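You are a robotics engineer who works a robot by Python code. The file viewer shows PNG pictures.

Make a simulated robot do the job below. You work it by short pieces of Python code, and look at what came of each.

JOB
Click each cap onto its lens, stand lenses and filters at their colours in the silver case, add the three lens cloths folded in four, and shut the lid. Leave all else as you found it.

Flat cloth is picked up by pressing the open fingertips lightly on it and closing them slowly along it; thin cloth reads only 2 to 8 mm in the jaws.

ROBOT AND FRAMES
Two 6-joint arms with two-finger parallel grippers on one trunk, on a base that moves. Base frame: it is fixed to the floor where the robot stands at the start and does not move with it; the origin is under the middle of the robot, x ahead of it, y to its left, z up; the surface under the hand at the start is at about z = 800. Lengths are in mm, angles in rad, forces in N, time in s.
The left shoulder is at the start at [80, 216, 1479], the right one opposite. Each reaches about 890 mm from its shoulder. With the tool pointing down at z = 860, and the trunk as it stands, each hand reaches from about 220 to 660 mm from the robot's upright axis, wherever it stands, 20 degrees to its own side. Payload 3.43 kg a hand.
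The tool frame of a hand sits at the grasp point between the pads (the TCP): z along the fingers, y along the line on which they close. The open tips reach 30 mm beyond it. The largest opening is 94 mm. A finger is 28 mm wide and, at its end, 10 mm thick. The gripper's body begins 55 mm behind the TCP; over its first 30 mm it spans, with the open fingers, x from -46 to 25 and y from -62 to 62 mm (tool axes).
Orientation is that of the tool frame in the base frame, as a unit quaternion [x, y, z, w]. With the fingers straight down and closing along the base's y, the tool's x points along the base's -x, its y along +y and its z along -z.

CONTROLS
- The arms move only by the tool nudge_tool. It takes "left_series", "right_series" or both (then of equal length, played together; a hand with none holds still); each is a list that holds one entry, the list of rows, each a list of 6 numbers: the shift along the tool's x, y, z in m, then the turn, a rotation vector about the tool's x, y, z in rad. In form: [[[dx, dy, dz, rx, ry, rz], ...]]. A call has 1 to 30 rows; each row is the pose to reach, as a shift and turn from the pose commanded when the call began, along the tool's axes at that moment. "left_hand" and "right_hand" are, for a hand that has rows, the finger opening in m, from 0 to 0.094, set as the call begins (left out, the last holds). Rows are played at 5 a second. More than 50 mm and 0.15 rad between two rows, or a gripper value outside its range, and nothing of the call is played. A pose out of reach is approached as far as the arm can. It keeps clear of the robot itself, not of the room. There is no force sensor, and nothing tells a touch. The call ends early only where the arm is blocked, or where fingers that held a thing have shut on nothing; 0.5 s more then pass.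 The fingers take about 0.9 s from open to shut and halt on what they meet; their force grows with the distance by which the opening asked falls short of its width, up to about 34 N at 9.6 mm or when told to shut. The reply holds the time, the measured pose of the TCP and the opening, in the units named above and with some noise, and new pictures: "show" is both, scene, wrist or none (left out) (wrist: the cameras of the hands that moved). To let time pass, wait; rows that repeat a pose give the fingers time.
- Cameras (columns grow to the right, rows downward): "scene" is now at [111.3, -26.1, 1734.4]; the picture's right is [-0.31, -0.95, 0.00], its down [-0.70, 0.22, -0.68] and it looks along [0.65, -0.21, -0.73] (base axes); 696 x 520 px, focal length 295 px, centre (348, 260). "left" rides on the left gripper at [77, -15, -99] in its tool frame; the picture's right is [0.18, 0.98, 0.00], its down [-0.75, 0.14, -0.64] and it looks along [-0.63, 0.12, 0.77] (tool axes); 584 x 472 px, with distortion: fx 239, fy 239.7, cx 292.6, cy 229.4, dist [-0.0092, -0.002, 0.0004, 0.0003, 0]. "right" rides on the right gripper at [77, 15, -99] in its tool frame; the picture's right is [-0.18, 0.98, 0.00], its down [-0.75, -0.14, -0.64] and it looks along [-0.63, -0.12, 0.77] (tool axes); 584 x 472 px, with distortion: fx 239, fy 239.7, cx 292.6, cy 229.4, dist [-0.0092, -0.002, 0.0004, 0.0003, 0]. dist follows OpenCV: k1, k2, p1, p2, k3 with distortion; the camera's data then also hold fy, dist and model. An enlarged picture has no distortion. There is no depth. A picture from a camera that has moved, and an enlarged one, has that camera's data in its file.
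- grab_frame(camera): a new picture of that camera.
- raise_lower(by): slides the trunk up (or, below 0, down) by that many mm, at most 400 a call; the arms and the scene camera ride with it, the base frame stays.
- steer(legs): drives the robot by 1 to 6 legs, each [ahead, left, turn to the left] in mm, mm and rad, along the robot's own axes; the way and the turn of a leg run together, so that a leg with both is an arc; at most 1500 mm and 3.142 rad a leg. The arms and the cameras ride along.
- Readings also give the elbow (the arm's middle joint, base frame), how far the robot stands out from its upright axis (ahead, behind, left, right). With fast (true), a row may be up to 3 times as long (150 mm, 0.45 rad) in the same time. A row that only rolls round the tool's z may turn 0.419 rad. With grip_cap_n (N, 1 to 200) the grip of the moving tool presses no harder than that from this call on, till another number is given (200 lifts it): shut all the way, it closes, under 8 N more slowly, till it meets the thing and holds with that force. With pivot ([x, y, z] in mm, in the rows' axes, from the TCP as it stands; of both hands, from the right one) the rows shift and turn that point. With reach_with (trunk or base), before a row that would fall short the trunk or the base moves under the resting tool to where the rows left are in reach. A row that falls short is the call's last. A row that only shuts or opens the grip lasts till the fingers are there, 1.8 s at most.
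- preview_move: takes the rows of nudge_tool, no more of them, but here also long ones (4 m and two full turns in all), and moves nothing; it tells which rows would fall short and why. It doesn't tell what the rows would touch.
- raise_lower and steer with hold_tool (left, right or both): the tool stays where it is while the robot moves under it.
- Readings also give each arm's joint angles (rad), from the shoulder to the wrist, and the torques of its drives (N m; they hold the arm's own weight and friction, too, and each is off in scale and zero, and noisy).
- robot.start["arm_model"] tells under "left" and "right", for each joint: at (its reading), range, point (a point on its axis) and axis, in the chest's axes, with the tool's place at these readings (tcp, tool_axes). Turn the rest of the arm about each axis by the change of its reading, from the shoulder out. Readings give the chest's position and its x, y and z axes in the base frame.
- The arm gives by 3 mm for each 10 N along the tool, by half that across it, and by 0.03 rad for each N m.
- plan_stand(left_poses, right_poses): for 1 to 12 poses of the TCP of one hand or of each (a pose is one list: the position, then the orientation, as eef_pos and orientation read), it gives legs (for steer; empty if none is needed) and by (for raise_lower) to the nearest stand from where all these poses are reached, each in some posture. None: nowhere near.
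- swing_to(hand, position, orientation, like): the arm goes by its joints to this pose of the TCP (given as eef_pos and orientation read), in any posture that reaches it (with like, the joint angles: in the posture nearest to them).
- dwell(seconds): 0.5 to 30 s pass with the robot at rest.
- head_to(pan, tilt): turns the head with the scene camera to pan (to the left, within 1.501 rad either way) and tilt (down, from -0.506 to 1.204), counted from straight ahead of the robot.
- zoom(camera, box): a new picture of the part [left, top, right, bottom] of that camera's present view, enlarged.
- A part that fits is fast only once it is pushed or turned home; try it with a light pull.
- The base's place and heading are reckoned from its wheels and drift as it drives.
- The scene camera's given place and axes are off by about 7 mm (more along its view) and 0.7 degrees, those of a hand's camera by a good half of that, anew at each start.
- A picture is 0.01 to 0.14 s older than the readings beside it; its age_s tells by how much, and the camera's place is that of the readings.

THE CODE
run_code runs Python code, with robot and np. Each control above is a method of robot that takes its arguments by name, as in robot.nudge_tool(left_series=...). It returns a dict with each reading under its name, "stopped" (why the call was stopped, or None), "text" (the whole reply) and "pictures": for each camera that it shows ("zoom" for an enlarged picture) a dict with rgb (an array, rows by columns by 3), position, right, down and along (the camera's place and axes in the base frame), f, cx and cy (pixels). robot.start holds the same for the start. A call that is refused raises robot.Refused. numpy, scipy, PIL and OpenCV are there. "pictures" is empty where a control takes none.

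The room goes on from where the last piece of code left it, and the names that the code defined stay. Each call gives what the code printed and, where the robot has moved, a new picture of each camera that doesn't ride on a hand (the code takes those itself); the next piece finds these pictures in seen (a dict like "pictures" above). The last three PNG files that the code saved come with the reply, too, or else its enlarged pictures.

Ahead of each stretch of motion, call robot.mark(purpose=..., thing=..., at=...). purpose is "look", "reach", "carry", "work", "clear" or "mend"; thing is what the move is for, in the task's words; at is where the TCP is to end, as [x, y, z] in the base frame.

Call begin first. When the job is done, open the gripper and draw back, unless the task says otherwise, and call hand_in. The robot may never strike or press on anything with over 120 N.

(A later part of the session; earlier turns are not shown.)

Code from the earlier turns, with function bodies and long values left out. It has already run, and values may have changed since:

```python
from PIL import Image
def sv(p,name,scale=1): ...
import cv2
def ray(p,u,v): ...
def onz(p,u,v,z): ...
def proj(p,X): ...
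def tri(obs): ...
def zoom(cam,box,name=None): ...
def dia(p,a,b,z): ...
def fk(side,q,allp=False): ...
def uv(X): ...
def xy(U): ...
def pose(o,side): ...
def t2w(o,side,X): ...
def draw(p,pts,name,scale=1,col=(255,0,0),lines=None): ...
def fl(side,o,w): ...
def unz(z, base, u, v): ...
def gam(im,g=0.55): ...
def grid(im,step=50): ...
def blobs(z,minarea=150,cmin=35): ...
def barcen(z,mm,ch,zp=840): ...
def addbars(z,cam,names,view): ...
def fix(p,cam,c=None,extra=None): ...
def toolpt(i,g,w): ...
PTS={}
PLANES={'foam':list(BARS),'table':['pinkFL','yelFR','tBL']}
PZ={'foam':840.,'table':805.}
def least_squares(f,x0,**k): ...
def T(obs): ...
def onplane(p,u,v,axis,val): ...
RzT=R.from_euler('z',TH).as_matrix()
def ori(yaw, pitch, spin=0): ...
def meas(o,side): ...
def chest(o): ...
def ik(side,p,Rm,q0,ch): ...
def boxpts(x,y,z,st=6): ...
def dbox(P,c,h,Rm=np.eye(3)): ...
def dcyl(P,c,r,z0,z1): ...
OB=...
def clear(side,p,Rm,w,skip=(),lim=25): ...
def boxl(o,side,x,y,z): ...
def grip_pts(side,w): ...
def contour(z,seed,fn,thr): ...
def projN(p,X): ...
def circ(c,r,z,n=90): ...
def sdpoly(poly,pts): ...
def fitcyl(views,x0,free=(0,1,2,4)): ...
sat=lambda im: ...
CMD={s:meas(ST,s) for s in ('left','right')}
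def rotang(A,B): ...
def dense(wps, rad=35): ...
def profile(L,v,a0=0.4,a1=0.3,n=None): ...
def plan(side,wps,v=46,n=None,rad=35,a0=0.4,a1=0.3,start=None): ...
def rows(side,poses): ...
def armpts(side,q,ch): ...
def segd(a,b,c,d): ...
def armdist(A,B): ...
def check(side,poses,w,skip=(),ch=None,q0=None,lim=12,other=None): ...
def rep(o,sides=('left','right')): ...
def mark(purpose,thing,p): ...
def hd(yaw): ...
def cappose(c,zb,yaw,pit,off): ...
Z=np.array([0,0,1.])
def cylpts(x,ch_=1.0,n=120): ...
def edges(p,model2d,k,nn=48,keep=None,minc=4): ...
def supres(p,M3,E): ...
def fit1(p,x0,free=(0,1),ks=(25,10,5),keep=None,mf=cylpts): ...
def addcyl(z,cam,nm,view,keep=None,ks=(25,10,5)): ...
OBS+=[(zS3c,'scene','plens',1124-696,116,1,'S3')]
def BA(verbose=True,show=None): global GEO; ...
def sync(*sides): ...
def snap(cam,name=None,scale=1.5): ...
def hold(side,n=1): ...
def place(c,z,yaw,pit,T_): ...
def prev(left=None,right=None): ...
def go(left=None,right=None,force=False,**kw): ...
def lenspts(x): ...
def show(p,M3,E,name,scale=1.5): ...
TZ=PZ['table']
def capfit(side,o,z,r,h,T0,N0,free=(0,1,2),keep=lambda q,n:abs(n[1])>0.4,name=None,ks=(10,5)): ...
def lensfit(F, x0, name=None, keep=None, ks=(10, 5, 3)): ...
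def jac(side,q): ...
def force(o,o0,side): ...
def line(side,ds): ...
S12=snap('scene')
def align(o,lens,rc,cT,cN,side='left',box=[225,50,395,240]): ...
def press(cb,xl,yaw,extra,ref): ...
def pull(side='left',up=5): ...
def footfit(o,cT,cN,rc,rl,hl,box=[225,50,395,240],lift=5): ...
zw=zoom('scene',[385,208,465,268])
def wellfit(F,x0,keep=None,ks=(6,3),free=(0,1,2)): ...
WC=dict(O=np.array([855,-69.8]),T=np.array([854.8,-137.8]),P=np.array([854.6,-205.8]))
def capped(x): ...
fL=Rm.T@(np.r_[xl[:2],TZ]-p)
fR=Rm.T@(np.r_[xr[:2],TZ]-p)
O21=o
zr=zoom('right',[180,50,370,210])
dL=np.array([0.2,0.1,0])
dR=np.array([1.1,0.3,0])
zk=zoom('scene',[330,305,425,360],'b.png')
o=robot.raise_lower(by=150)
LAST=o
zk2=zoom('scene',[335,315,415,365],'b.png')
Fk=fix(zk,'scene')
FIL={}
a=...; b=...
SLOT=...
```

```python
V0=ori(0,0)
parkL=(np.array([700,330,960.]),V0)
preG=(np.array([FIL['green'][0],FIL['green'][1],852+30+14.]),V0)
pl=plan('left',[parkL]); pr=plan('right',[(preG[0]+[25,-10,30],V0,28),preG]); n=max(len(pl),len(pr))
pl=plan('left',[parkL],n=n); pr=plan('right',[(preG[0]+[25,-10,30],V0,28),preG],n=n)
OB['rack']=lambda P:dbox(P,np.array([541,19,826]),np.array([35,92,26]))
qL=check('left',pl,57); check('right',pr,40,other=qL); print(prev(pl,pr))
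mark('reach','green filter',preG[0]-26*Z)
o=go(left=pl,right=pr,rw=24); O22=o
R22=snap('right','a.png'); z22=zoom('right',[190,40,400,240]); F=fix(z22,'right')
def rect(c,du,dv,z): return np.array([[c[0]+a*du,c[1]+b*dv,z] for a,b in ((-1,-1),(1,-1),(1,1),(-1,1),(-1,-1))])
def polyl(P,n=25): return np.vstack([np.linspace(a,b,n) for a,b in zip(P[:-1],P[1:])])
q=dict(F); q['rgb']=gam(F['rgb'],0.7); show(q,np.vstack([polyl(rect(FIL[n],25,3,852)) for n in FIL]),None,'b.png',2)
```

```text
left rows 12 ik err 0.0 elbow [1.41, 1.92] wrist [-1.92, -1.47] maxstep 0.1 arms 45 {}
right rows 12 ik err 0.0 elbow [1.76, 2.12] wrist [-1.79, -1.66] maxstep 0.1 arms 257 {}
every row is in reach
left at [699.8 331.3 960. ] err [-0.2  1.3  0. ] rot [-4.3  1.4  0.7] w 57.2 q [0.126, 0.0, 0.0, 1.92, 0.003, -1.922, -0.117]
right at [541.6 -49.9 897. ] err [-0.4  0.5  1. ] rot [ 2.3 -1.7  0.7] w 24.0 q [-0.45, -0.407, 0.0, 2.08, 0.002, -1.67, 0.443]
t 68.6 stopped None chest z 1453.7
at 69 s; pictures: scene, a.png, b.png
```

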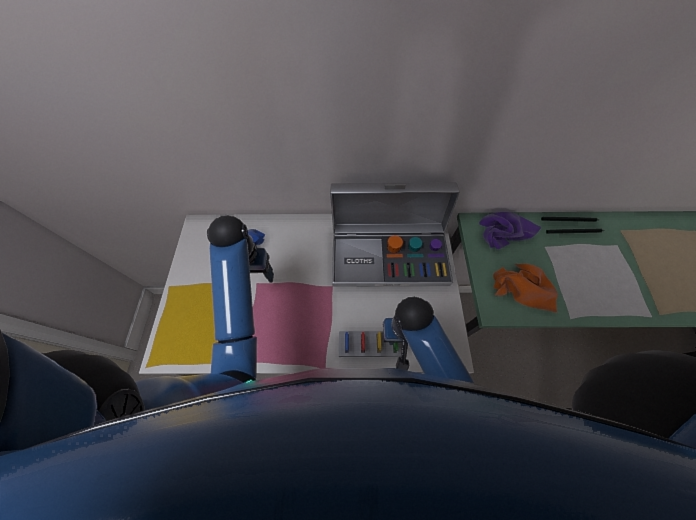

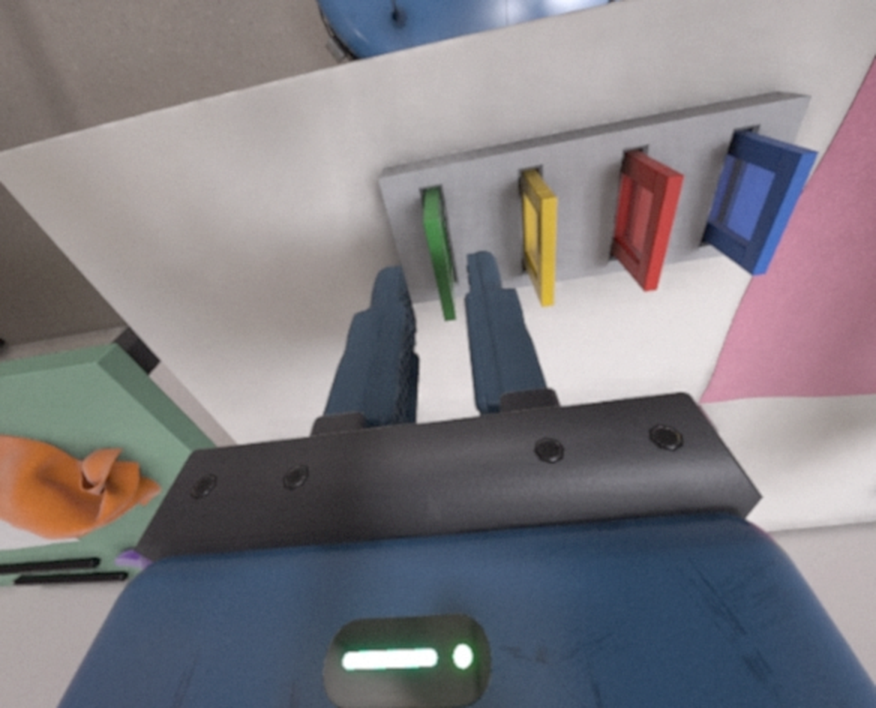

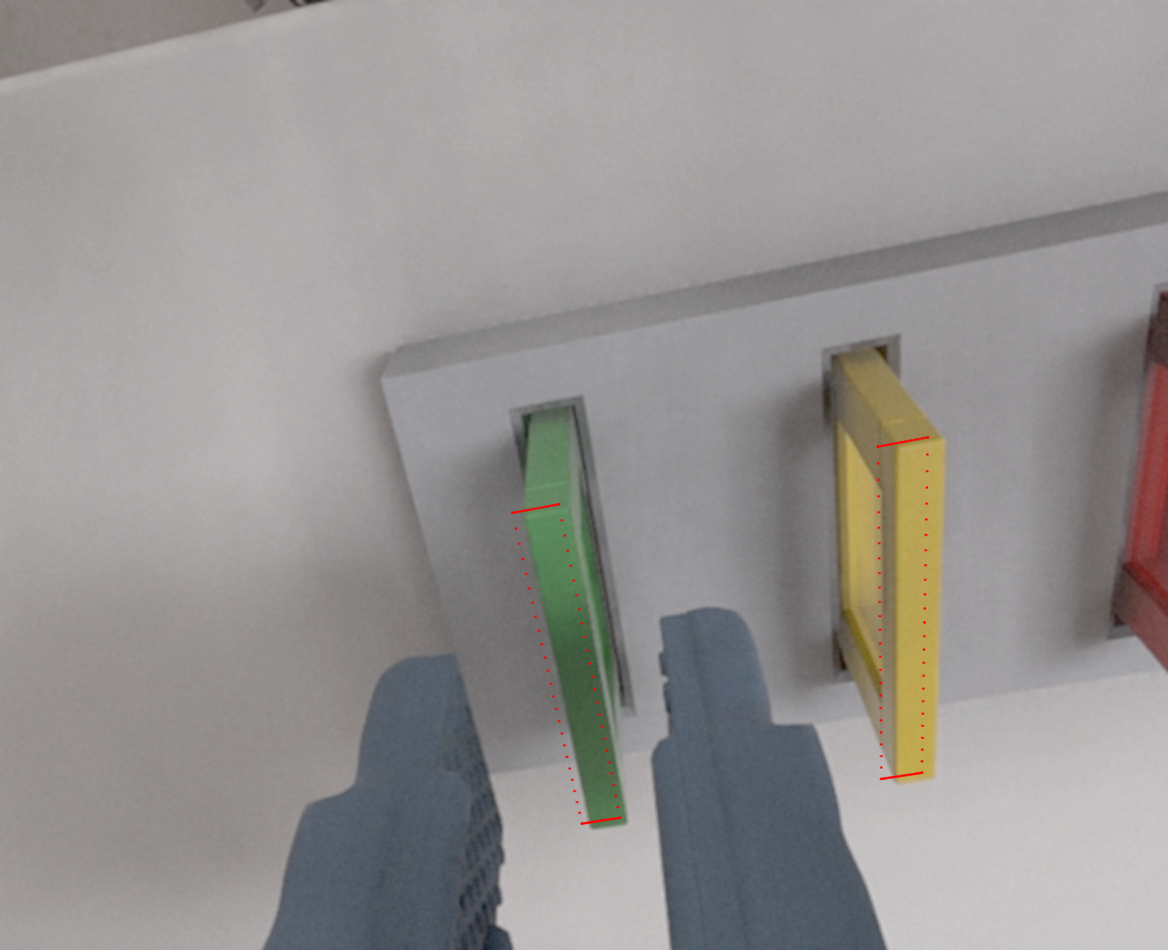

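```python
OBS+=[(z22,'right','gN',549/2,508/2,1,'R22'),(z22,'right','gF',608.5/2,825/2,1,'R22'),(z22,'right','yN',920.5/2,441/2,1,'R22'),(z22,'right','yF',915/2,779.5/2,1,'R22'),
(zk,'scene','gN',559,301,0.5,'S'),(zk,'scene','gF',544.5,144.5,0.5,'S'),(zk,'scene','yN',411,301,0.5,'S'),(zk,'scene','yF',402,145,0.5,'S'),
(zk2,'scene','gN',539,346,0.5,'S'),(zk2,'scene','gF',528.5,187,0.5,'S'),(zk2,'scene','yN',393.5,346,0.5,'S'),(zk2,'scene','yF',386.5,188,0.5,'S')]
zb22=zoom('right',[400,70,560,200],'a.png')
OBS+=[(zr,'right','P',*barcen(zr,blobs(zr,minarea=3000,cmin=30)[0][0][4],blobs(zr,minarea=3000,cmin=30)[1],825.3),0.7,'R21')]
print([(b[1],b[2]) for b in blobs(zr,minarea=3000,cmin=30)[0]])
PLANES['fil']=['gN','gF','yN','yF']; PZ['fil']=853.
BA(show=['gN','gF','yN','yF','r1','y2','P'])
```

```text
[(array([558.1, 124.5]), np.int32(3238)), (array([312.7, 155.9]), np.int32(17477)), (array([334.8, 299.2]), np.int32(8516)), (array([338.7, 376.2]), np.int32(7683))]
  tres left t++ [3.  0.8]
  tres left t+- [-4.8 -1.5]
  tres left t++ [-3.8 -2.4]
  tres left t-+ [-4.2 -2.7]
status 2 38 rms 3.89372625370513
scene [-2.1 -0.2  4.2] [ -2.5 -10.    2.7] +- [0.8 0.8 0.8] [0.8 0.9 0.9]
left [-5.7  1.9  2.8] [ 1.6 -9.   7.7] +- [0.2 0.4 0.5] [1.8 1.3 0.8]
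right [-1.2 -2.3  3. ] [-4.3  3.8  1.8] +- [0.2 0.4 0.5] [2.2 1.3 0.9]
geo [ 13.8   0.9  30.   23.7 -63.   22.1  40.3] planes {'foam': (825.3, 0.7), 'table': (798.7, 0.5), 'fil': (855.1, 1.2)}
gN [516.7 -49.  855.2] [0.4 0.5 1.4]
gF [566.4 -49.6 854.9] [0.5 0.5 1.2]
yN [517.   -3.6 855. ] [0.4 0.4 1.2]
yF [566.4  -3.8 855.1] [0.5 0.4 1.1]
r1 [771.2 -48.8 825.4] [0.3 0.3 0.7]
y2 [ 770.9 -225.4  825.3] [0.4 0.4 0.7]
P [ 821.5 -204.6  825.5] [0.4 0.5 0.7]
ocap [ 571.1 -167.1   23.9  798.7  809.6] [0.3 0.4 0.1 0.5 0.6]
olens_ [876.8 311.3  20.8 798.7 848.9] [0.8 0.5 0.4 0.5 1.5]
pcap [960.7 159.5  17.9 798.7 809.6] [0.5 0.4 0.1 0.5 0.6]
plens_ [ 665.9 -219.1   15.1  798.7  833.4] [0.4 0.4 0.1 0.5 0.6]
tcap [866.7 203.1  20.9 798.7 809.6] [0.4 0.3 0.1 0.5 0.5]
tlens_ [955.7 272.6  17.8 798.7 842.1] [0.8 0.5 0.4 0.5 1.4]
{'L10': [-0.6, -0.3, -0.1, 0.6, -1.0, -0.3], 'L14': [0.0, 0.3, -0.2, -0.5, 0.1, 0.1], 'L2': [-0.0, 0.0, 0.7, -1.4, 0.5, 0.2], 'L3': [-0.4, -0.4, -0.1, 0.9, -1.0, 0.1], 'L6': [0.0, 0.1, -0.5, -0.5, 0.0, 1.4], 'R2': [0.4, -0.5, -0.1, 2.7, 1.7, -0.1], 'R21': [-45.3, 3.0, 1.3, -3.1, -2.4, -0.4], 'R22': [-0.4, 0.3, 0.1, -0.5, -0.7, -0.3]}
at 69 s; pictures: a.png
```

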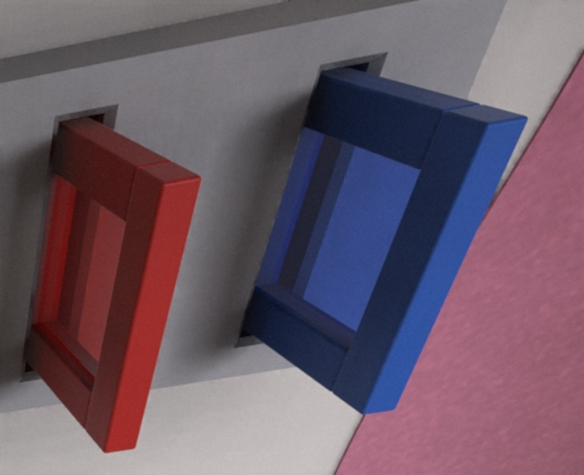

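```python
OBS[:]=[o for o in OBS if o[6]!='R21']
bl,chh=blobs(zr,minarea=3000,cmin=30); OBS.append((zr,'right','P',*barcen(zr,bl[1][4],chh,825.3),0.7,'R21'))
OBS+=[(zb22,'right','rN',182.5,180,1,'R22'),(zb22,'right','rF',120.5,450.5,1,'R22'),(zb22,'right','bN',507,119.5,1,'R22'),(zb22,'right','bF',379.5,412.5,1,'R22'),
(zk,'scene','rN',262.5,302,0.5,'S'),(zk,'scene','rF',259,145.5,0.5,'S'),(zk,'scene','bN',116.5,302,0.5,'S'),(zk,'scene','bF',116,147,0.5,'S')]
PLANES['fil']+=['rN','rF','bN','bF']
BA(show=['gN','gF','yN','yF','rN','rF','bN','bF','r1','y2','P'])
TZ=PZ['table']; FZ=PZ['foam']
FIL={n:(uv(PTS[n[0]+'N'])+uv(PTS[n[0]+'F']))/2 for n in ('green','yellow','red','blue')}
SLOT={n:(uv(PTS[a])+uv(PTS[b]))/2 for n,(a,b) in dict(red=('r1','r2'),green=('g1','g2'),blue=('b1','b2'),yellow=('y1','y2')).items()}; print(FIL,SLOT)
Sc=fix(zw,'scene'); print('slot ends',[uv(onz(Sc,a/2,b/2,FZ)) for a,b in ((250,523),(277,821),(1199,518),(1255,815))])
```

```text
tres left t++ [3.  0.6]
  tres left t+- [-5.2 -2. ]
  tres left t++ [-3.6 -2.6]
  tres left t-+ [-4.1 -3. ]
status 2 12 rms 0.42924346782460154
scene [-2.5  0.   3.1] [-1.9 -9.4  2.3] +- [0.8 0.7 0.8] [0.8 0.9 0.8]
left [-5.7  1.9  2.3] [ 0.4 -9.1  7.4] +- [0.2 0.4 0.5] [1.8 1.2 0.8]
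right [-1.3 -2.2  2.5] [-3.9  4.5  1.4] +- [0.2 0.4 0.5] [2.  1.3 0.9]
geo [ 13.9   1.   29.9  23.9 -63.4  22.1  40.3] planes {'foam': (825.3, 0.6), 'table': (799.0, 0.5), 'fil': (855.1, 0.9)}
gN [516.6 -49.2 855.1] [0.4 0.4 1.1]
gF [566.5 -49.8 854.9] [0.5 0.4 1. ]
yN [516.9  -3.7 855. ] [0.4 0.4 1. ]
yF [566.5  -3.8 855.2] [0.5 0.4 1. ]
rN [517.2  42.3 854.9] [0.5 0.4 0.9]
rF [566.5  42.1 855.4] [0.5 0.4 0.9]
bN [517.1  87.8 855. ] [0.5 0.5 0.9]
bF [566.7  87.9 855.5] [0.5 0.4 0.9]
r1 [771.7 -49.1 825.3] [0.3 0.3 0.6]
y2 [ 771.5 -226.   825.3] [0.4 0.3 0.6]
P [ 822.5 -205.5  825.3] [0.4 0.4 0.6]
ocap [ 571.1 -167.4   23.9  799.   810. ] [0.3 0.3 0.1 0.5 0.6]
olens_ [877.2 311.6  20.8 799.  849.2] [0.7 0.5 0.4 0.5 1.5]
pcap [961.2 159.6  17.9 799.  810. ] [0.4 0.3 0.1 0.5 0.6]
plens_ [ 666.  -219.6   15.1  799.   833.6] [0.4 0.4 0.1 0.5 0.6]
tcap [867.  203.2  21.  799.  809.9] [0.3 0.3 0.1 0.5 0.5]
tlens_ [956.2 272.9  17.8 799.  842.4] [0.8 0.5 0.4 0.5 1.4]
{'L10': [-0.4, -0.0, 0.0, 0.1, -0.8, -0.2], 'L14': [0.1, 0.5, -0.0, -0.9, 0.3, 0.2], 'L2': [0.1, 0.1, 0.8, -1.6, 0.6, -0.6], 'L3': [-0.1, -0.3, -0.2, 0.7, -0.3, 0.1], 'L6': [-0.1, 0.2, -0.0, -0.9, -0.7, 1.3], 'R2': [0.1, -0.1, -0.0, 0.9, 0.5, -0.3], 'R21': [-0.2, -0.3, -0.2, 0.7, -0.4, -0.2], 'R22': [-0.5, 0.3, 0.1, -0.6, -0.8, -0.9]}
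{'green': array([541.5, -49.5, 855. ]), 'yellow': array([541.7,  -3.7, 855.1]), 'red': array([541.9,  42.2, 855.2]), 'blue': array([541.9,  87.9, 855.2])} {'red': array([771.7, -61.1, 825.3]), 'green': array([ 771.6, -112. ,  825.3]), 'blue': array([ 771.6, -163. ,  825.2]), 'yellow': array([ 771.5, -214. ,  825.3])}
slot ends [array([799.2, -61.2, 825.3]), array([744.8, -61. , 825.3]), array([ 798.6, -214.1,  825.3]), array([ 744.5, -213.8,  825.3])]
at 69 s; pictures: none, as the robot has not moved
```

```python
def filbox(c):  # top centre
    L=[rect(c,25,3,c[2]),rect(c,25,3,c[2]-50)]
    return np.vstack([polyl(x) for x in L]+[np.linspace(a,b,25) for a,b in zip(L[0][:4],L[1][:4])])
def fpick(n):
    sync('right'); g=(np.r_[FIL[n][:2],872.],V0)
    go(right=plan('right',[g],v=18),quiet=True)
    o=go(right=hold('right'),rw=0,grip_cap_n=20); p,Rm=meas(o,'right'); fT=Rm.T@(FIL[n]-p); fT[1]=0; print('filter top in tool',fT); return fT
def fcarry(n,fT):
    p0,R0_=CMD['right']; tg=(np.r_[SLOT[n][:2],FZ+6+50]-V0@fT,V0)
    pl=plan('right',[(p0+48*Z,V0,14),(tg[0]+[-8,0,20],V0,20),tg],a0=0.3)
    bot=np.array([p for p,_ in pl])+V0@fT-50*Z; print(bot.round(0).tolist())
    mark('carry',n+' filter into its slot',tg[0]-26*Z)
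    o=go(right=pl); z=zoom('right',[205,40,385,230]); F=fix(z,'right'); p,Rm=meas(o,'right'); top=p+Rm@fT; print('top',top,'slot',SLOT[n])
    q=dict(F); q['rgb']=gam(F['rgb'],0.7); show(q,np.vstack([filbox(top),polyl(rect(SLOT[n],27.2,5.2,FZ))]),None,'a.png',2); return o,top,F
fT=fpick('green'); zg=zoom('right',[205,60,385,250]); q=fix(zg,'right'); q['rgb']=gam(q['rgb'],.7); show(q,filbox(FIL['green']),None,'b.png')
assert 3<LAST['right_gripper_width']<8
Ofc,top,F=fcarry('green',fT)
```

```text
right at [542.  -49.8 871.6] err [ 0.4 -0.3 -0.4] rot [ 4.3 -1.4  2.7] w 4.8 q [-0.45, -0.401, 0.0, 1.998, 0.002, -1.593, 0.442]
t 71.0 stopped None chest z 1453.7
filter top in tool [ 0.5  0.  16.6]
[[541.0, -49.0, 819.0], [542.0, -50.0, 846.0], [574.0, -59.0, 853.0], [618.0, -71.0, 853.0], [662.0, -83.0, 852.0], [705.0, -96.0, 852.0], [745.0, -107.0, 851.0], [766.0, -112.0, 844.0], [772.0, -112.0, 831.0]]
right at [ 772.1 -112.9  897.6] err [-0.  -0.9 -0.2] rot [ 2.3 -1.7  2.7] w 4.8 q [-0.072, 0.182, 0.0, 1.503, 0.002, -1.681, 0.065]
t 73.3 stopped None chest z 1453.7
top [ 771.6 -112.8  881. ] slot [ 771.6 -112.   825.3]
at 73 s; pictures: scene, b.png, a.png
```

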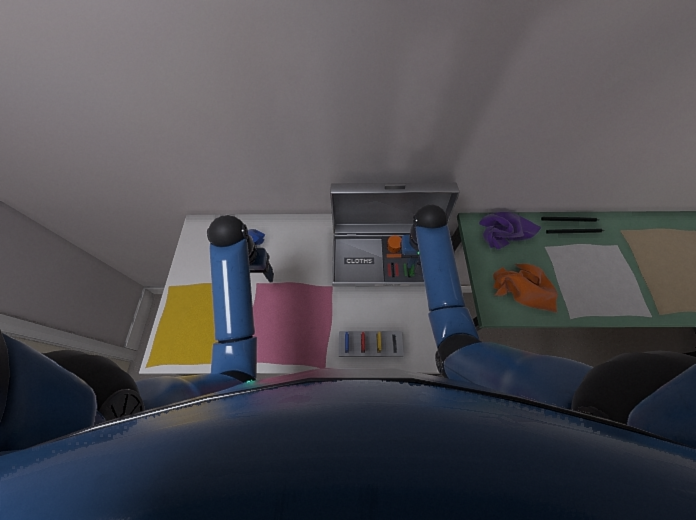

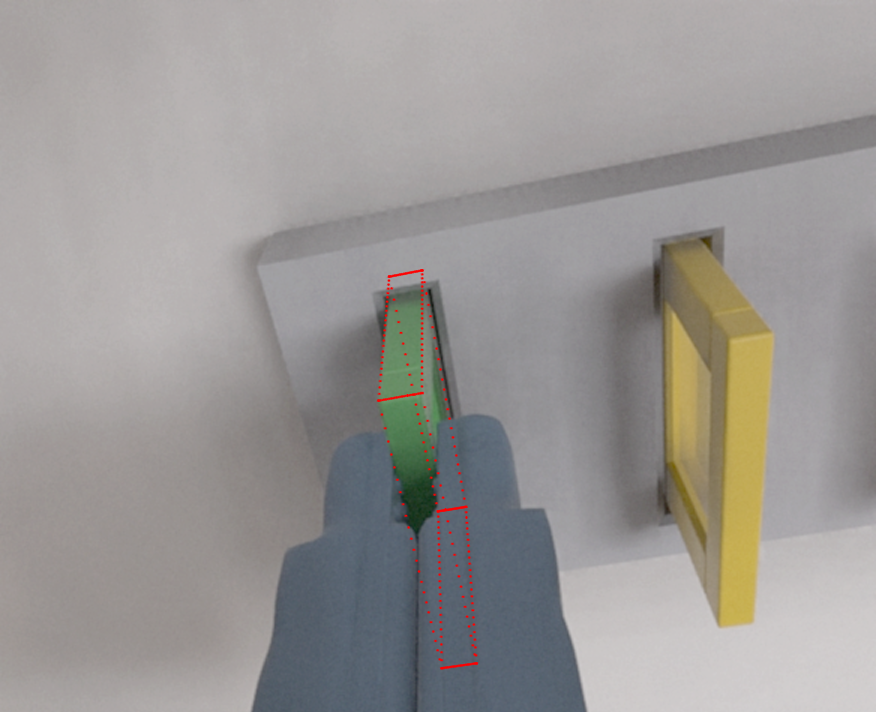

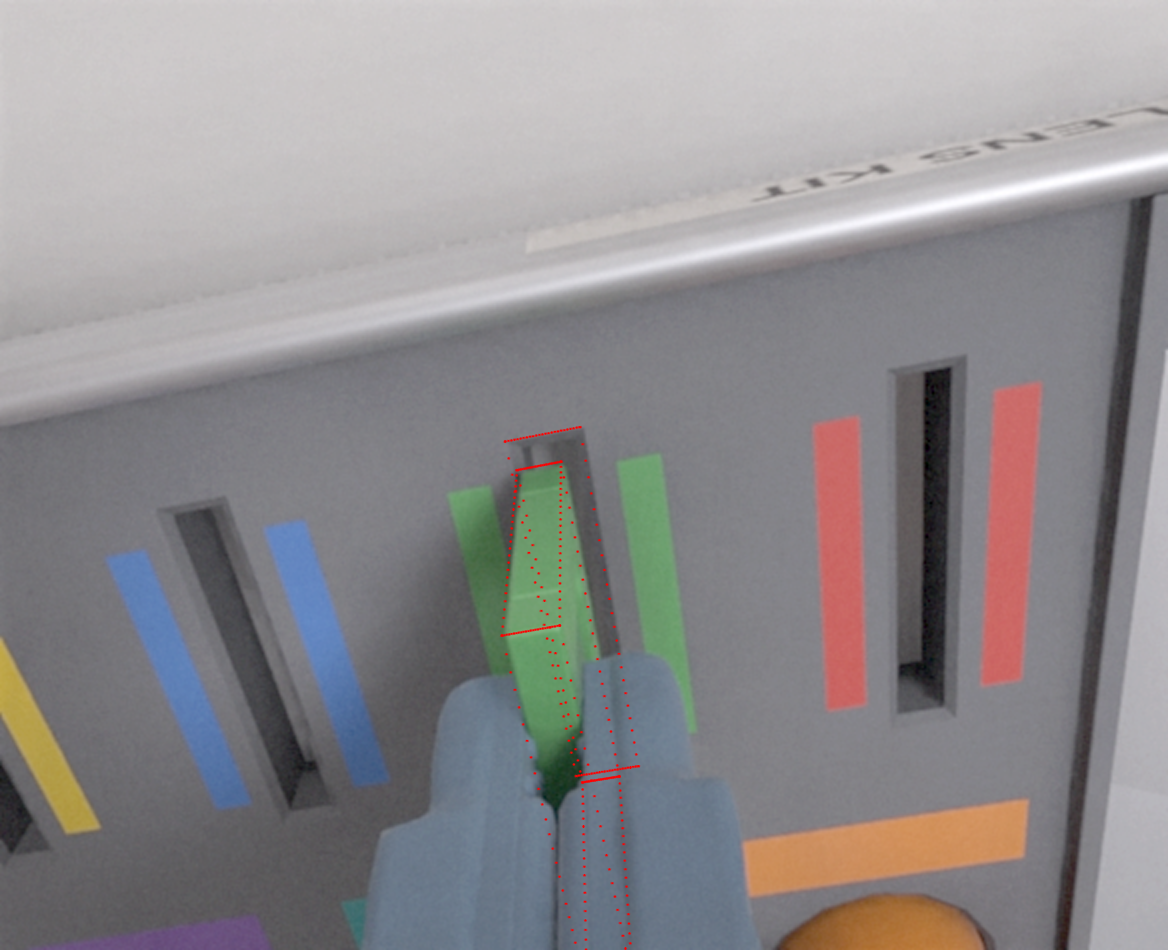

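```python
def finsert(n,top,ref,corr=(0,0)):
    d=np.r_[SLOT[n][:2]-top[:2]+corr,0]; h=top[2]-50-805.2
    o=go(right=line('right',[d-k*Z for k in (3,8,15,h-4,h-0.5,h+0.8)])); p,Rm=meas(o,'right'); print('bottom',(p+Rm@fT-50*Z),'force',force(o,ref,'right')[0])
    return (p+Rm@fT-50*Z)[2]
def fnext(prevn,n):
    mark('clear',prevn+' filter',CMD['right'][0]+28*Z)
    go(right=hold('right'),rw=24,quiet=True); sync('right'); p0,_=CMD['right']; g=(np.r_[FIL[n][:2],872.],V0)
    pl=plan('right',[(p0+38*Z,V0,14),(g[0]+40*Z,V0,14),g],a1=0.22)
    print([np.round(p-30*Z).tolist() for p,_ in pl])
    mark('reach',n+' filter',g[0]); o=go(right=pl)
    o=go(right=hold('right'),rw=0,grip_cap_n=20); p,Rm=meas(o,'right'); f=Rm.T@(FIL[n]-p); f[1]=0; print('filter top in tool',f)
    assert 3<o['right_gripper_width']<8
    return f
zb_=finsert('green',top,Ofc,(0.2,0))
assert zb_<807.5
fT=fnext('green','yellow')
Ofc,top,F=fcarry('yellow',fT)
```

```text
right at [ 772.7 -111.7  874.6] err [ 0.4 -0.6  3.4] rot [0.  0.  2.7] w 4.8 q [-0.073, 0.188, 0.0, 1.417, 0.002, -1.606, 0.066]
t 74.6 stopped None chest z 1453.9
bottom [ 772.2 -111.7  808. ] force [ 2.   0.3 -8.6]
Traceback (most recent call last):
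  File "code60", line 16, in <module>
    assert zb_<807.5
           ^^^^^^^^^
AssertionError
at 75 s; pictures: scene
```

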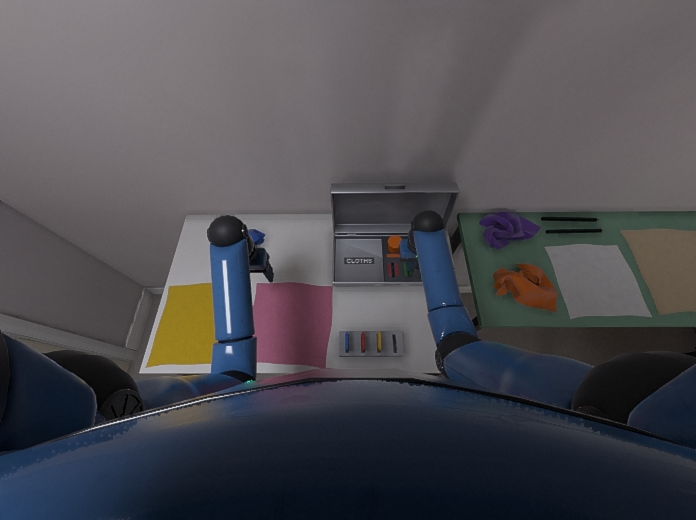

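```python
print('red slot floor',onplane(F,908/2,665/2,0,797.3),'chamfer',onplane(F,925/2,701/2,0,797.3), 'blue',onplane(F,306/2,763/2,0,797.3))
z=zoom('right',[205,60,385,250]); Fq=fix(z,'right'); Fq['rgb']=gam(Fq['rgb'],.7); p,Rm=meas(LAST,'right'); show(Fq,np.vstack([filbox(p+Rm@fT),polyl(rect(SLOT['green'],27.2,5.2,FZ))]),None,'a.png',2)
```

```text
red slot floor [797.3 -59.4 809.8] chamfer [797.3 -59.4 822.3] blue [ 797.3 -166.2  809.2]
at 75 s; pictures: a.png
```

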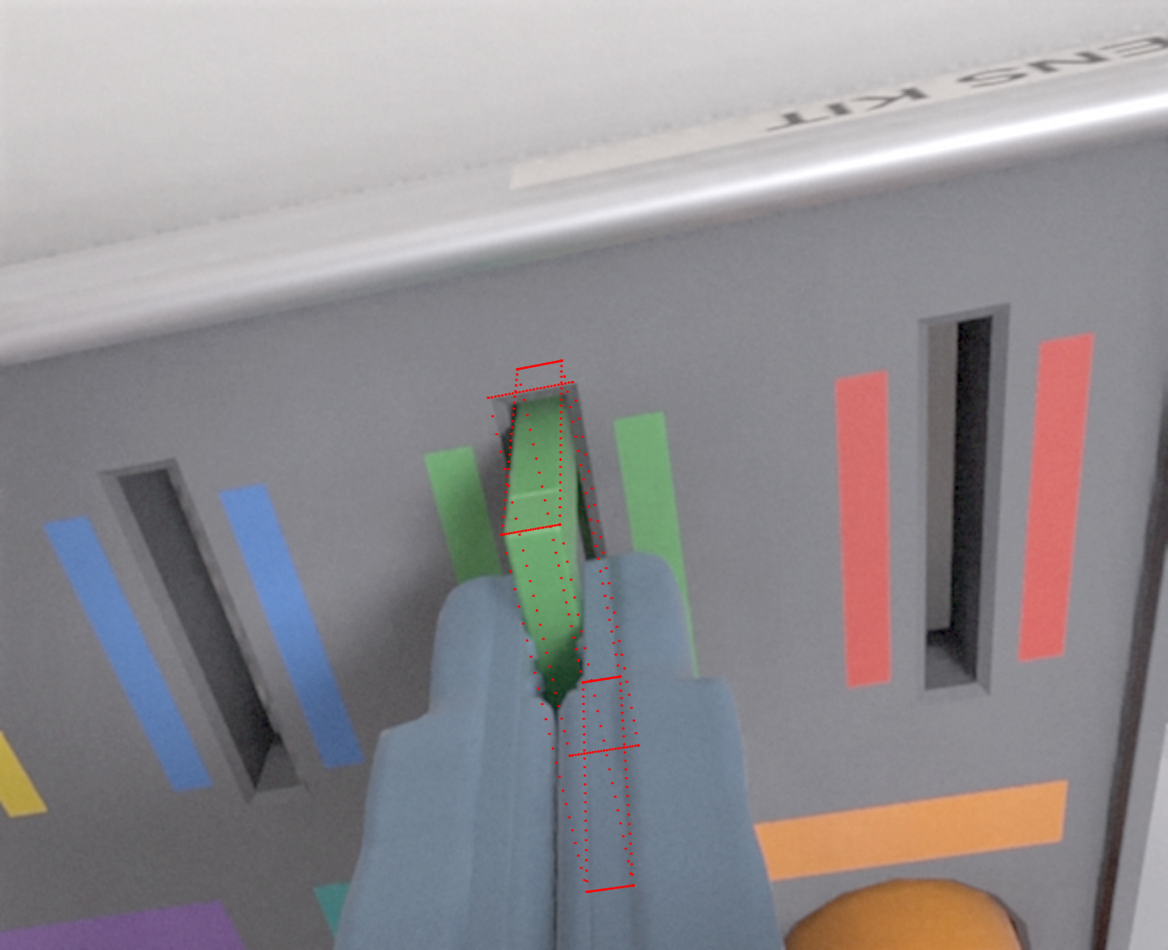

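```python
def finsert(n,top,ref,corr=(0,0)):
    d=np.r_[SLOT[n][:2]-top[:2]+corr,0]; h=top[2]-50-808
    o=go(right=line('right',[d-k*Z for k in (3,8,15,h-3,h+0.2,h+0.9)])); p,Rm=meas(o,'right'); print('bottom',(p+Rm@fT-50*Z),'force',force(o,ref,'right')[0])
    return (p+Rm@fT-50*Z)[2]
def frelease(prevn):
    mark('clear',prevn+' filter',CMD['right'][0]+28*Z)
    dz=max(0,meas(LAST,'right')[0][2]-CMD['right'][0][2]-0.5)
    if dz>1.5: go(right=line('right',[dz*Z]*3),rw=24,quiet=True)
    else: go(right=hold('right'),rw=24,quiet=True)
    assert LAST['right_gripper_width']>15
def fnext(prevn,n):
    frelease(prevn); sync('right'); p0,_=CMD['right']; g=(np.r_[FIL[n][:2],872.],V0)
    pl=plan('right',[(p0+38*Z,V0,14),(g[0]+42*Z,V0,14),g],a1=0.22)
    print([np.round(p-30*Z).tolist() for p,_ in pl])
    mark('reach',n+' filter',g[0]); o=go(right=pl)
    o=go(right=hold('right'),rw=0,grip_cap_n=20); p,Rm=meas(o,'right'); f=Rm.T@(FIL[n]-p); f[1]=0; print('filter top in tool',f)
    assert 3<o['right_gripper_width']<8
    return f
fT=fnext('green','yellow')
Ofc,top,F=fcarry('yellow',fT)
```

```text
[[773.0, -112.0, 862.0], [758.0, -105.0, 882.0], [717.0, -86.0, 882.0], [676.0, -66.0, 883.0], [635.0, -47.0, 883.0], [594.0, -28.0, 884.0], [558.0, -11.0, 884.0], [542.0, -4.0, 872.0], [542.0, -4.0, 852.0], [542.0, -4.0, 842.0]]
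right at [541.2  -3.2 871.8] err [-0.5  0.5 -0.2] rot [-1.7 -2.3 -7.2] w 24.0 q [-0.635, -0.335, 0.0, 1.951, -0.002, -1.616, 0.637]
t 78.0 stopped None chest z 1453.7
right at [541.5  -3.1 872. ] err [-0.2  0.6  0. ] rot [-1.7 -2.3 -7.2] w 4.8 q [-0.635, -0.335, 0.0, 1.951, -0.002, -1.618, 0.635]
t 79.8 stopped None chest z 1453.7
filter top in tool [-0.1  0.  16.9]
[[542.0, -4.0, 818.0], [542.0, -4.0, 844.0], [564.0, -25.0, 853.0], [596.0, -55.0, 853.0], [627.0, -85.0, 852.0], [659.0, -115.0, 852.0], [691.0, -145.0, 852.0], [722.0, -175.0, 852.0], [751.0, -202.0, 851.0], [767.0, -214.0, 843.0], [771.0, -214.0, 831.0]]
right at [ 770.8 -214.1  897.9] err [-0.5 -0.2 -0.3] rot [-4.  -0.6 -7.2] w 4.8 q [0.166, 0.194, 0.0, 1.487, -0.003, -1.679, -0.164]
t 82.4 stopped None chest z 1453.7
top [ 771.  -214.2  881. ] slot [ 771.5 -214.   825.3]
at 82 s; pictures: scene, a.png
```

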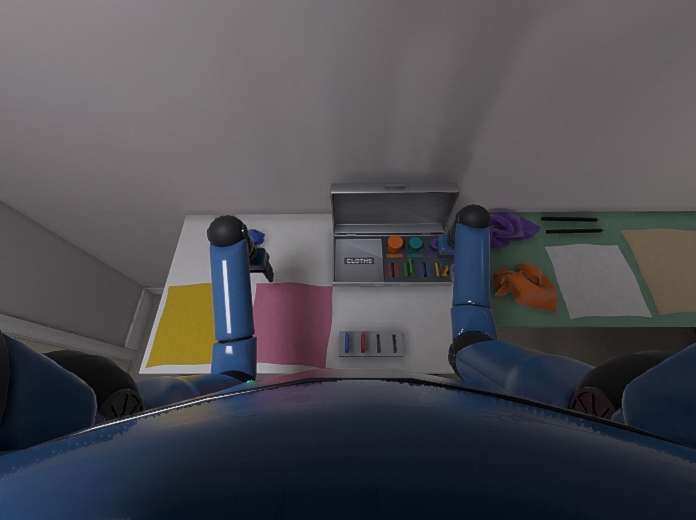

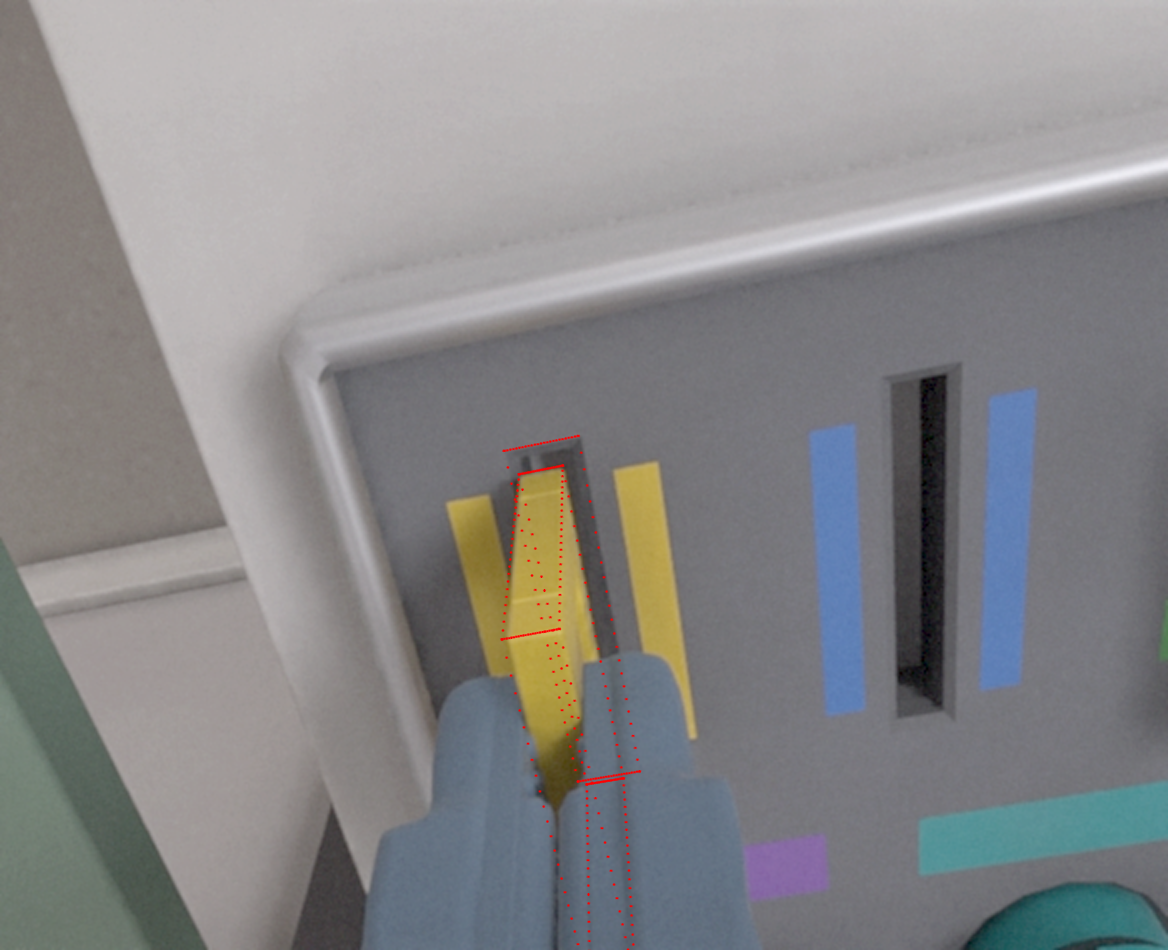

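```python
zb_=finsert('yellow',top,Ofc,(0.3,0))
assert zb_<809.5
fT=fnext('yellow','red')
Ofc,top,F=fcarry('red',fT)
```

```text
right at [ 771.4 -214.2  874.9] err [-0.7 -0.4  0.6] rot [-4.  -0.6 -7.2] w 4.8 q [0.166, 0.197, 0.0, 1.408, -0.003, -1.606, -0.164]
t 83.7 stopped None chest z 1453.8
bottom [ 771.6 -214.2  808. ] force [ 2.  -0.9 -3. ]
[[772.0, -214.0, 863.0], [761.0, -202.0, 883.0], [731.0, -168.0, 883.0], [701.0, -135.0, 883.0], [670.0, -101.0, 883.0], [640.0, -68.0, 883.0], [610.0, -34.0, 884.0], [580.0, -0.0, 884.0], [554.0, 29.0, 884.0], [542.0, 42.0, 872.0], [542.0, 42.0, 852.0], [542.0, 42.0, 842.0]]
right at [540.5  41.5 872.5] err [-1.3 -0.8  0.5] rot [ 6.2 -1.1  0.7] w 24.0 q [-0.77, -0.262, 0.0, 1.897, 0.003, -1.63, 0.763]
t 87.7 stopped None chest z 1453.7
right at [540.6  41.5 872.9] err [-1.2 -0.7  0.9] rot [ 6.2 -1.1  0.7] w 4.8 q [-0.77, -0.26, 0.0, 1.897, 0.005, -1.632, 0.763]
t 89.1 stopped None chest z 1453.7
filter top in tool [-1.2  0.  17.7]
[[543.0, 42.0, 817.0], [543.0, 42.0, 841.0], [567.0, 31.0, 852.0], [604.0, 14.0, 852.0], [641.0, -4.0, 852.0], [679.0, -21.0, 852.0], [716.0, -39.0, 851.0], [750.0, -54.0, 851.0], [767.0, -61.0, 843.0], [772.0, -61.0, 831.0]]
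right at [769.7 -61.3 899. ] err [-0.8 -0.2 -0. ] rot [5.9 0.9 0.7] w 4.8 q [-0.192, 0.194, 0.0, 1.491, 0.005, -1.682, 0.185]
t 91.5 stopped None chest z 1453.7
top [770.9 -61.2 881.3] slot [771.7 -61.1 825.3]
at 92 s; pictures: scene, a.png
```

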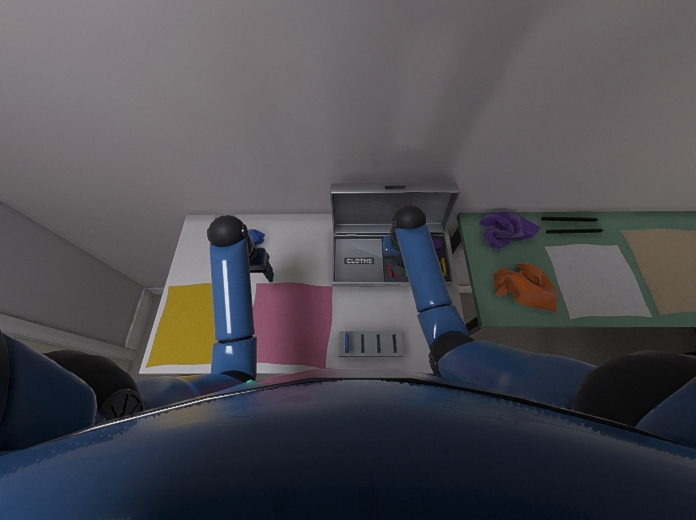

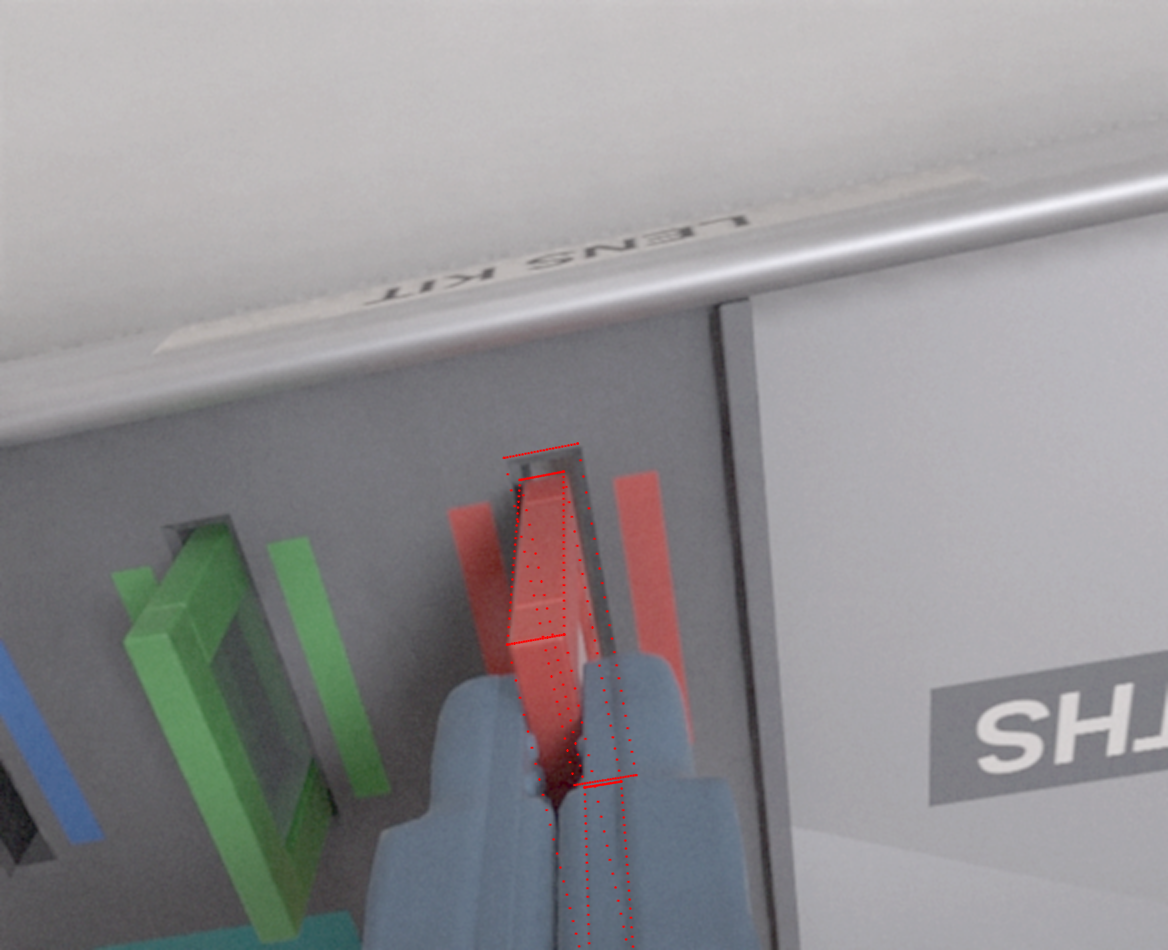

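```python
zb_=finsert('red',top,Ofc,(0.5,0))
assert zb_<809.5
def fcarry(n,fT,hi=48,hi2=20):
    p0,R0_=CMD['right']; tg=(np.r_[SLOT[n][:2],FZ+6+50]-V0@fT,V0)
    pl=plan('right',[(p0+hi*Z,V0,20),(tg[0]+[-6,0,hi2],V0,16),tg],a0=0.3)
    bot=np.array([p for p,_ in pl])+V0@fT-50*Z; print(bot.round(0).tolist())
    mark('carry',n+' filter into its slot',tg[0]-26*Z)
    o=go(right=pl); z=zoom('right',[205,40,385,230]); F=fix(z,'right'); p,Rm=meas(o,'right'); top=p+Rm@fT; print('top',top,'slot',SLOT[n])
    q=dict(F); q['rgb']=gam(F['rgb'],0.7); show(q,np.vstack([filbox(top),polyl(rect(SLOT[n],27.2,5.2,FZ))]),None,'a.png',2); return o,top,F
fT=fnext('red','blue')
Ofc,top,F=fcarry('blue',fT,62,42)
```

```text
right at [770.8 -60.7 875.8] err [-0.9  0.3  1. ] rot [5.9 0.9 0.7] w 4.8 q [-0.192, 0.201, 0.0, 1.407, 0.005, -1.607, 0.185]
t 92.9 stopped None chest z 1453.7
bottom [772.  -60.6 808.1] force [ 0.9 -0.5 -0.9]
[[771.0, -61.0, 862.0], [761.0, -54.0, 883.0], [725.0, -31.0, 884.0], [690.0, -8.0, 884.0], [655.0, 15.0, 884.0], [619.0, 38.0, 884.0], [584.0, 60.0, 884.0], [553.0, 81.0, 884.0], [542.0, 88.0, 870.0], [542.0, 88.0, 851.0], [542.0, 88.0, 842.0]]
right at [541.5  87.2 870.7] err [-0.4 -0.7 -1.3] rot [-4.  -0.6  0.7] w 24.0 q [-0.883, -0.162, 0.0, 1.805, -0.002, -1.644, 0.876]
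t 96.5 stopped None chest z 1453.7
right at [540.9  87.3 871. ] err [-0.9 -0.6 -1. ] rot [-2.  -0.3  0.7] w 5.2 q [-0.885, -0.164, 0.0, 1.806, -0.002, -1.646, 0.878]
t 97.8 stopped None chest z 1453.7
filter top in tool [-0.9  0.  15.8]
[[543.0, 88.0, 820.0], [543.0, 88.0, 847.0], [556.0, 73.0, 869.0], [587.0, 38.0, 869.0], [617.0, 4.0, 870.0], [648.0, -30.0, 871.0], [678.0, -64.0, 871.0], [709.0, -99.0, 872.0], [739.0, -133.0, 873.0], [764.0, -160.0, 869.0], [770.0, -163.0, 845.0], [772.0, -163.0, 831.0]]
right at [ 771.3 -162.7  897.2] err [0.7 0.3 0.2] rot [-5.9 -0.9  0.7] w 4.8 q [0.044, 0.178, 0.0, 1.504, -0.005, -1.682, -0.051]
t 100.6 stopped None chest z 1453.7
top [ 772.3 -162.8  881.4] slot [ 771.6 -163.   825.2]
at 101 s; pictures: scene, a.png
```

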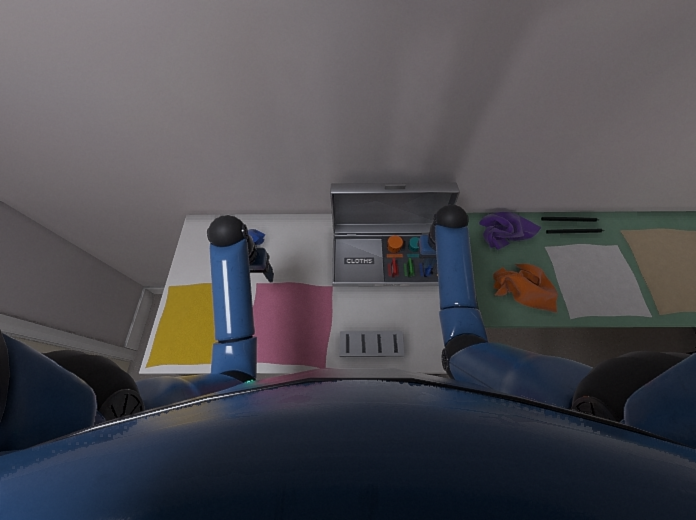

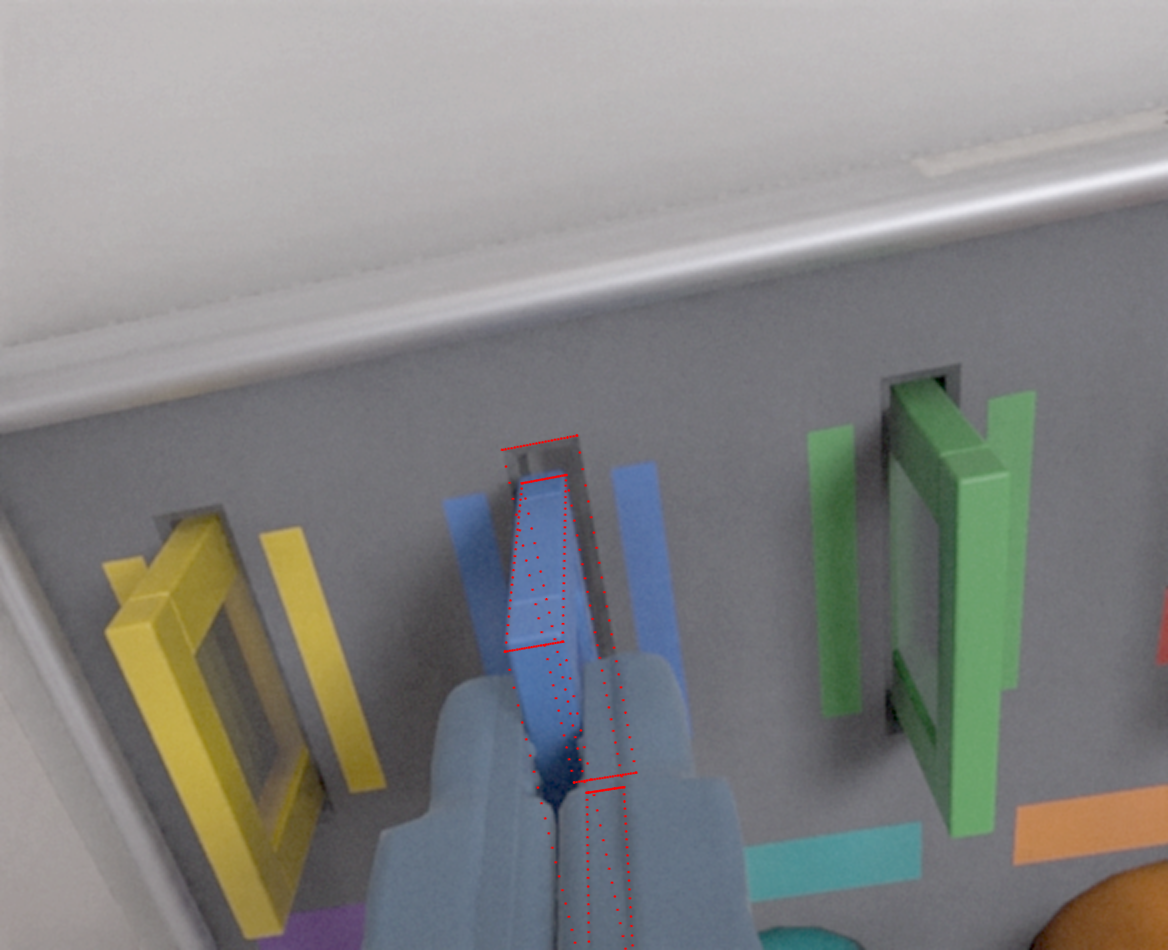

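```python
zb_=finsert('blue',top,Ofc,(0.8,0))
assert zb_<810
frelease('blue')
def topview(p,cam,u0,u1,v0,v1,z=None,res=2.0,gridstep=50):
    z=TZ if z is None else z; F=fix(p,cam)
    vs=np.arange(v1,v0,-1/res); us=np.arange(u1,u0,-1/res); UU,VV=np.meshgrid(us,vs,indexing='ij')
    X=np.c_[UU.ravel(),VV.ravel(),np.full(UU.size,z)]@RzT.T-F['position']; a=X@F['along']; x=X@F['right']/a; y=X@F['down']/a
    if F.get('dist') is not None:
        k1,k2,p1,p2,k3=F['dist']; r2=x*x+y*y; rad=1+k1*r2+k2*r2*r2; x,y=x*rad+2*p1*x*y+p2*(r2+2*x*x),y*rad+p1*(r2+2*y*y)+2*p2*x*y
    mx=(F['cx']+F['f']*x); my=(F['cy']+F.get('fy',F['f'])*y); mx[a<=0]=-10
    im=cv2.remap(F['rgb'],mx.reshape(UU.shape).astype(np.float32),my.reshape(UU.shape).astype(np.float32),cv2.INTER_CUBIC)
    im=gam(im,0.7)
    if gridstep:
        ov=im.copy()
        for u in range(int(np.ceil(u0/gridstep))*gridstep,int(u1),gridstep):
            r=int((u1-u)*res); cv2.line(ov,(0,r),(im.shape[1],r),(0,0,0),1); cv2.putText(im,str(u),(2,r-3),0,0.45,(200,0,0),1); cv2.putText(ov,str(u),(2,r-3),0,0.45,(200,0,0),1)
        for v in range(int(np.ceil(v0/gridstep))*gridstep,int(v1),gridstep):
            c=int((v1-v)*res); cv2.line(ov,(c,0),(c,im.shape[0]),(0,0,0),1); cv2.putText(im,str(v),(c+2,12),0,0.45,(200,0,0),1); cv2.putText(ov,str(v),(c+2,12),0,0.45,(200,0,0),1)
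        im=cv2.addWeighted(im,0.75,ov,0.25,0)
    return im
def boxfor(cam,pts,pad=4):
    p=fix(robot.grab_frame(camera=cam)['pictures'][cam],cam); q=np.array([proj(p,xy(x)) for x in pts]); H,W=p['rgb'].shape[:2]
    return [int(max(0,q[:,0].min()-pad)),int(max(0,q[:,1].min()-pad)),int(min(W,q[:,0].max()+pad)),int(min(H,q[:,1].max()+pad))]
def top(u0,u1,v0,v1,name='a.png',cam='scene',z=None,res=2.0):
    zz=TZ if z is None else z
    zp=zoom(cam,boxfor(cam,[(u,v,zz) for u in (u0,u1) for v in (v0,v1)])); im=topview(zp,cam,u0,u1,v0,v1,z,res)
    if name: Image.fromarray(im).save(name)
    return zp
Image.fromarray(topview(S12,'scene',440,1030,-60,700,res=1.6)).save('a.png')
zt=top(450,930,-60,420,'b.png')
zbl=zoom('left',[330,150,584,330],'c.png')
```

```text
right at [ 771. -163.  874.] err [0.2 0.1 1.3] rot [-4.3  1.4  0.7] w 4.8 q [0.045, 0.182, 0.0, 1.426, -0.005, -1.609, -0.052]
t 102.0 stopped None chest z 1453.8
bottom [ 771.9 -163.1  808.2] force [ 1.5  1.1 -5.3]
at 103 s; pictures: scene, a.png, b.png, c.png
```

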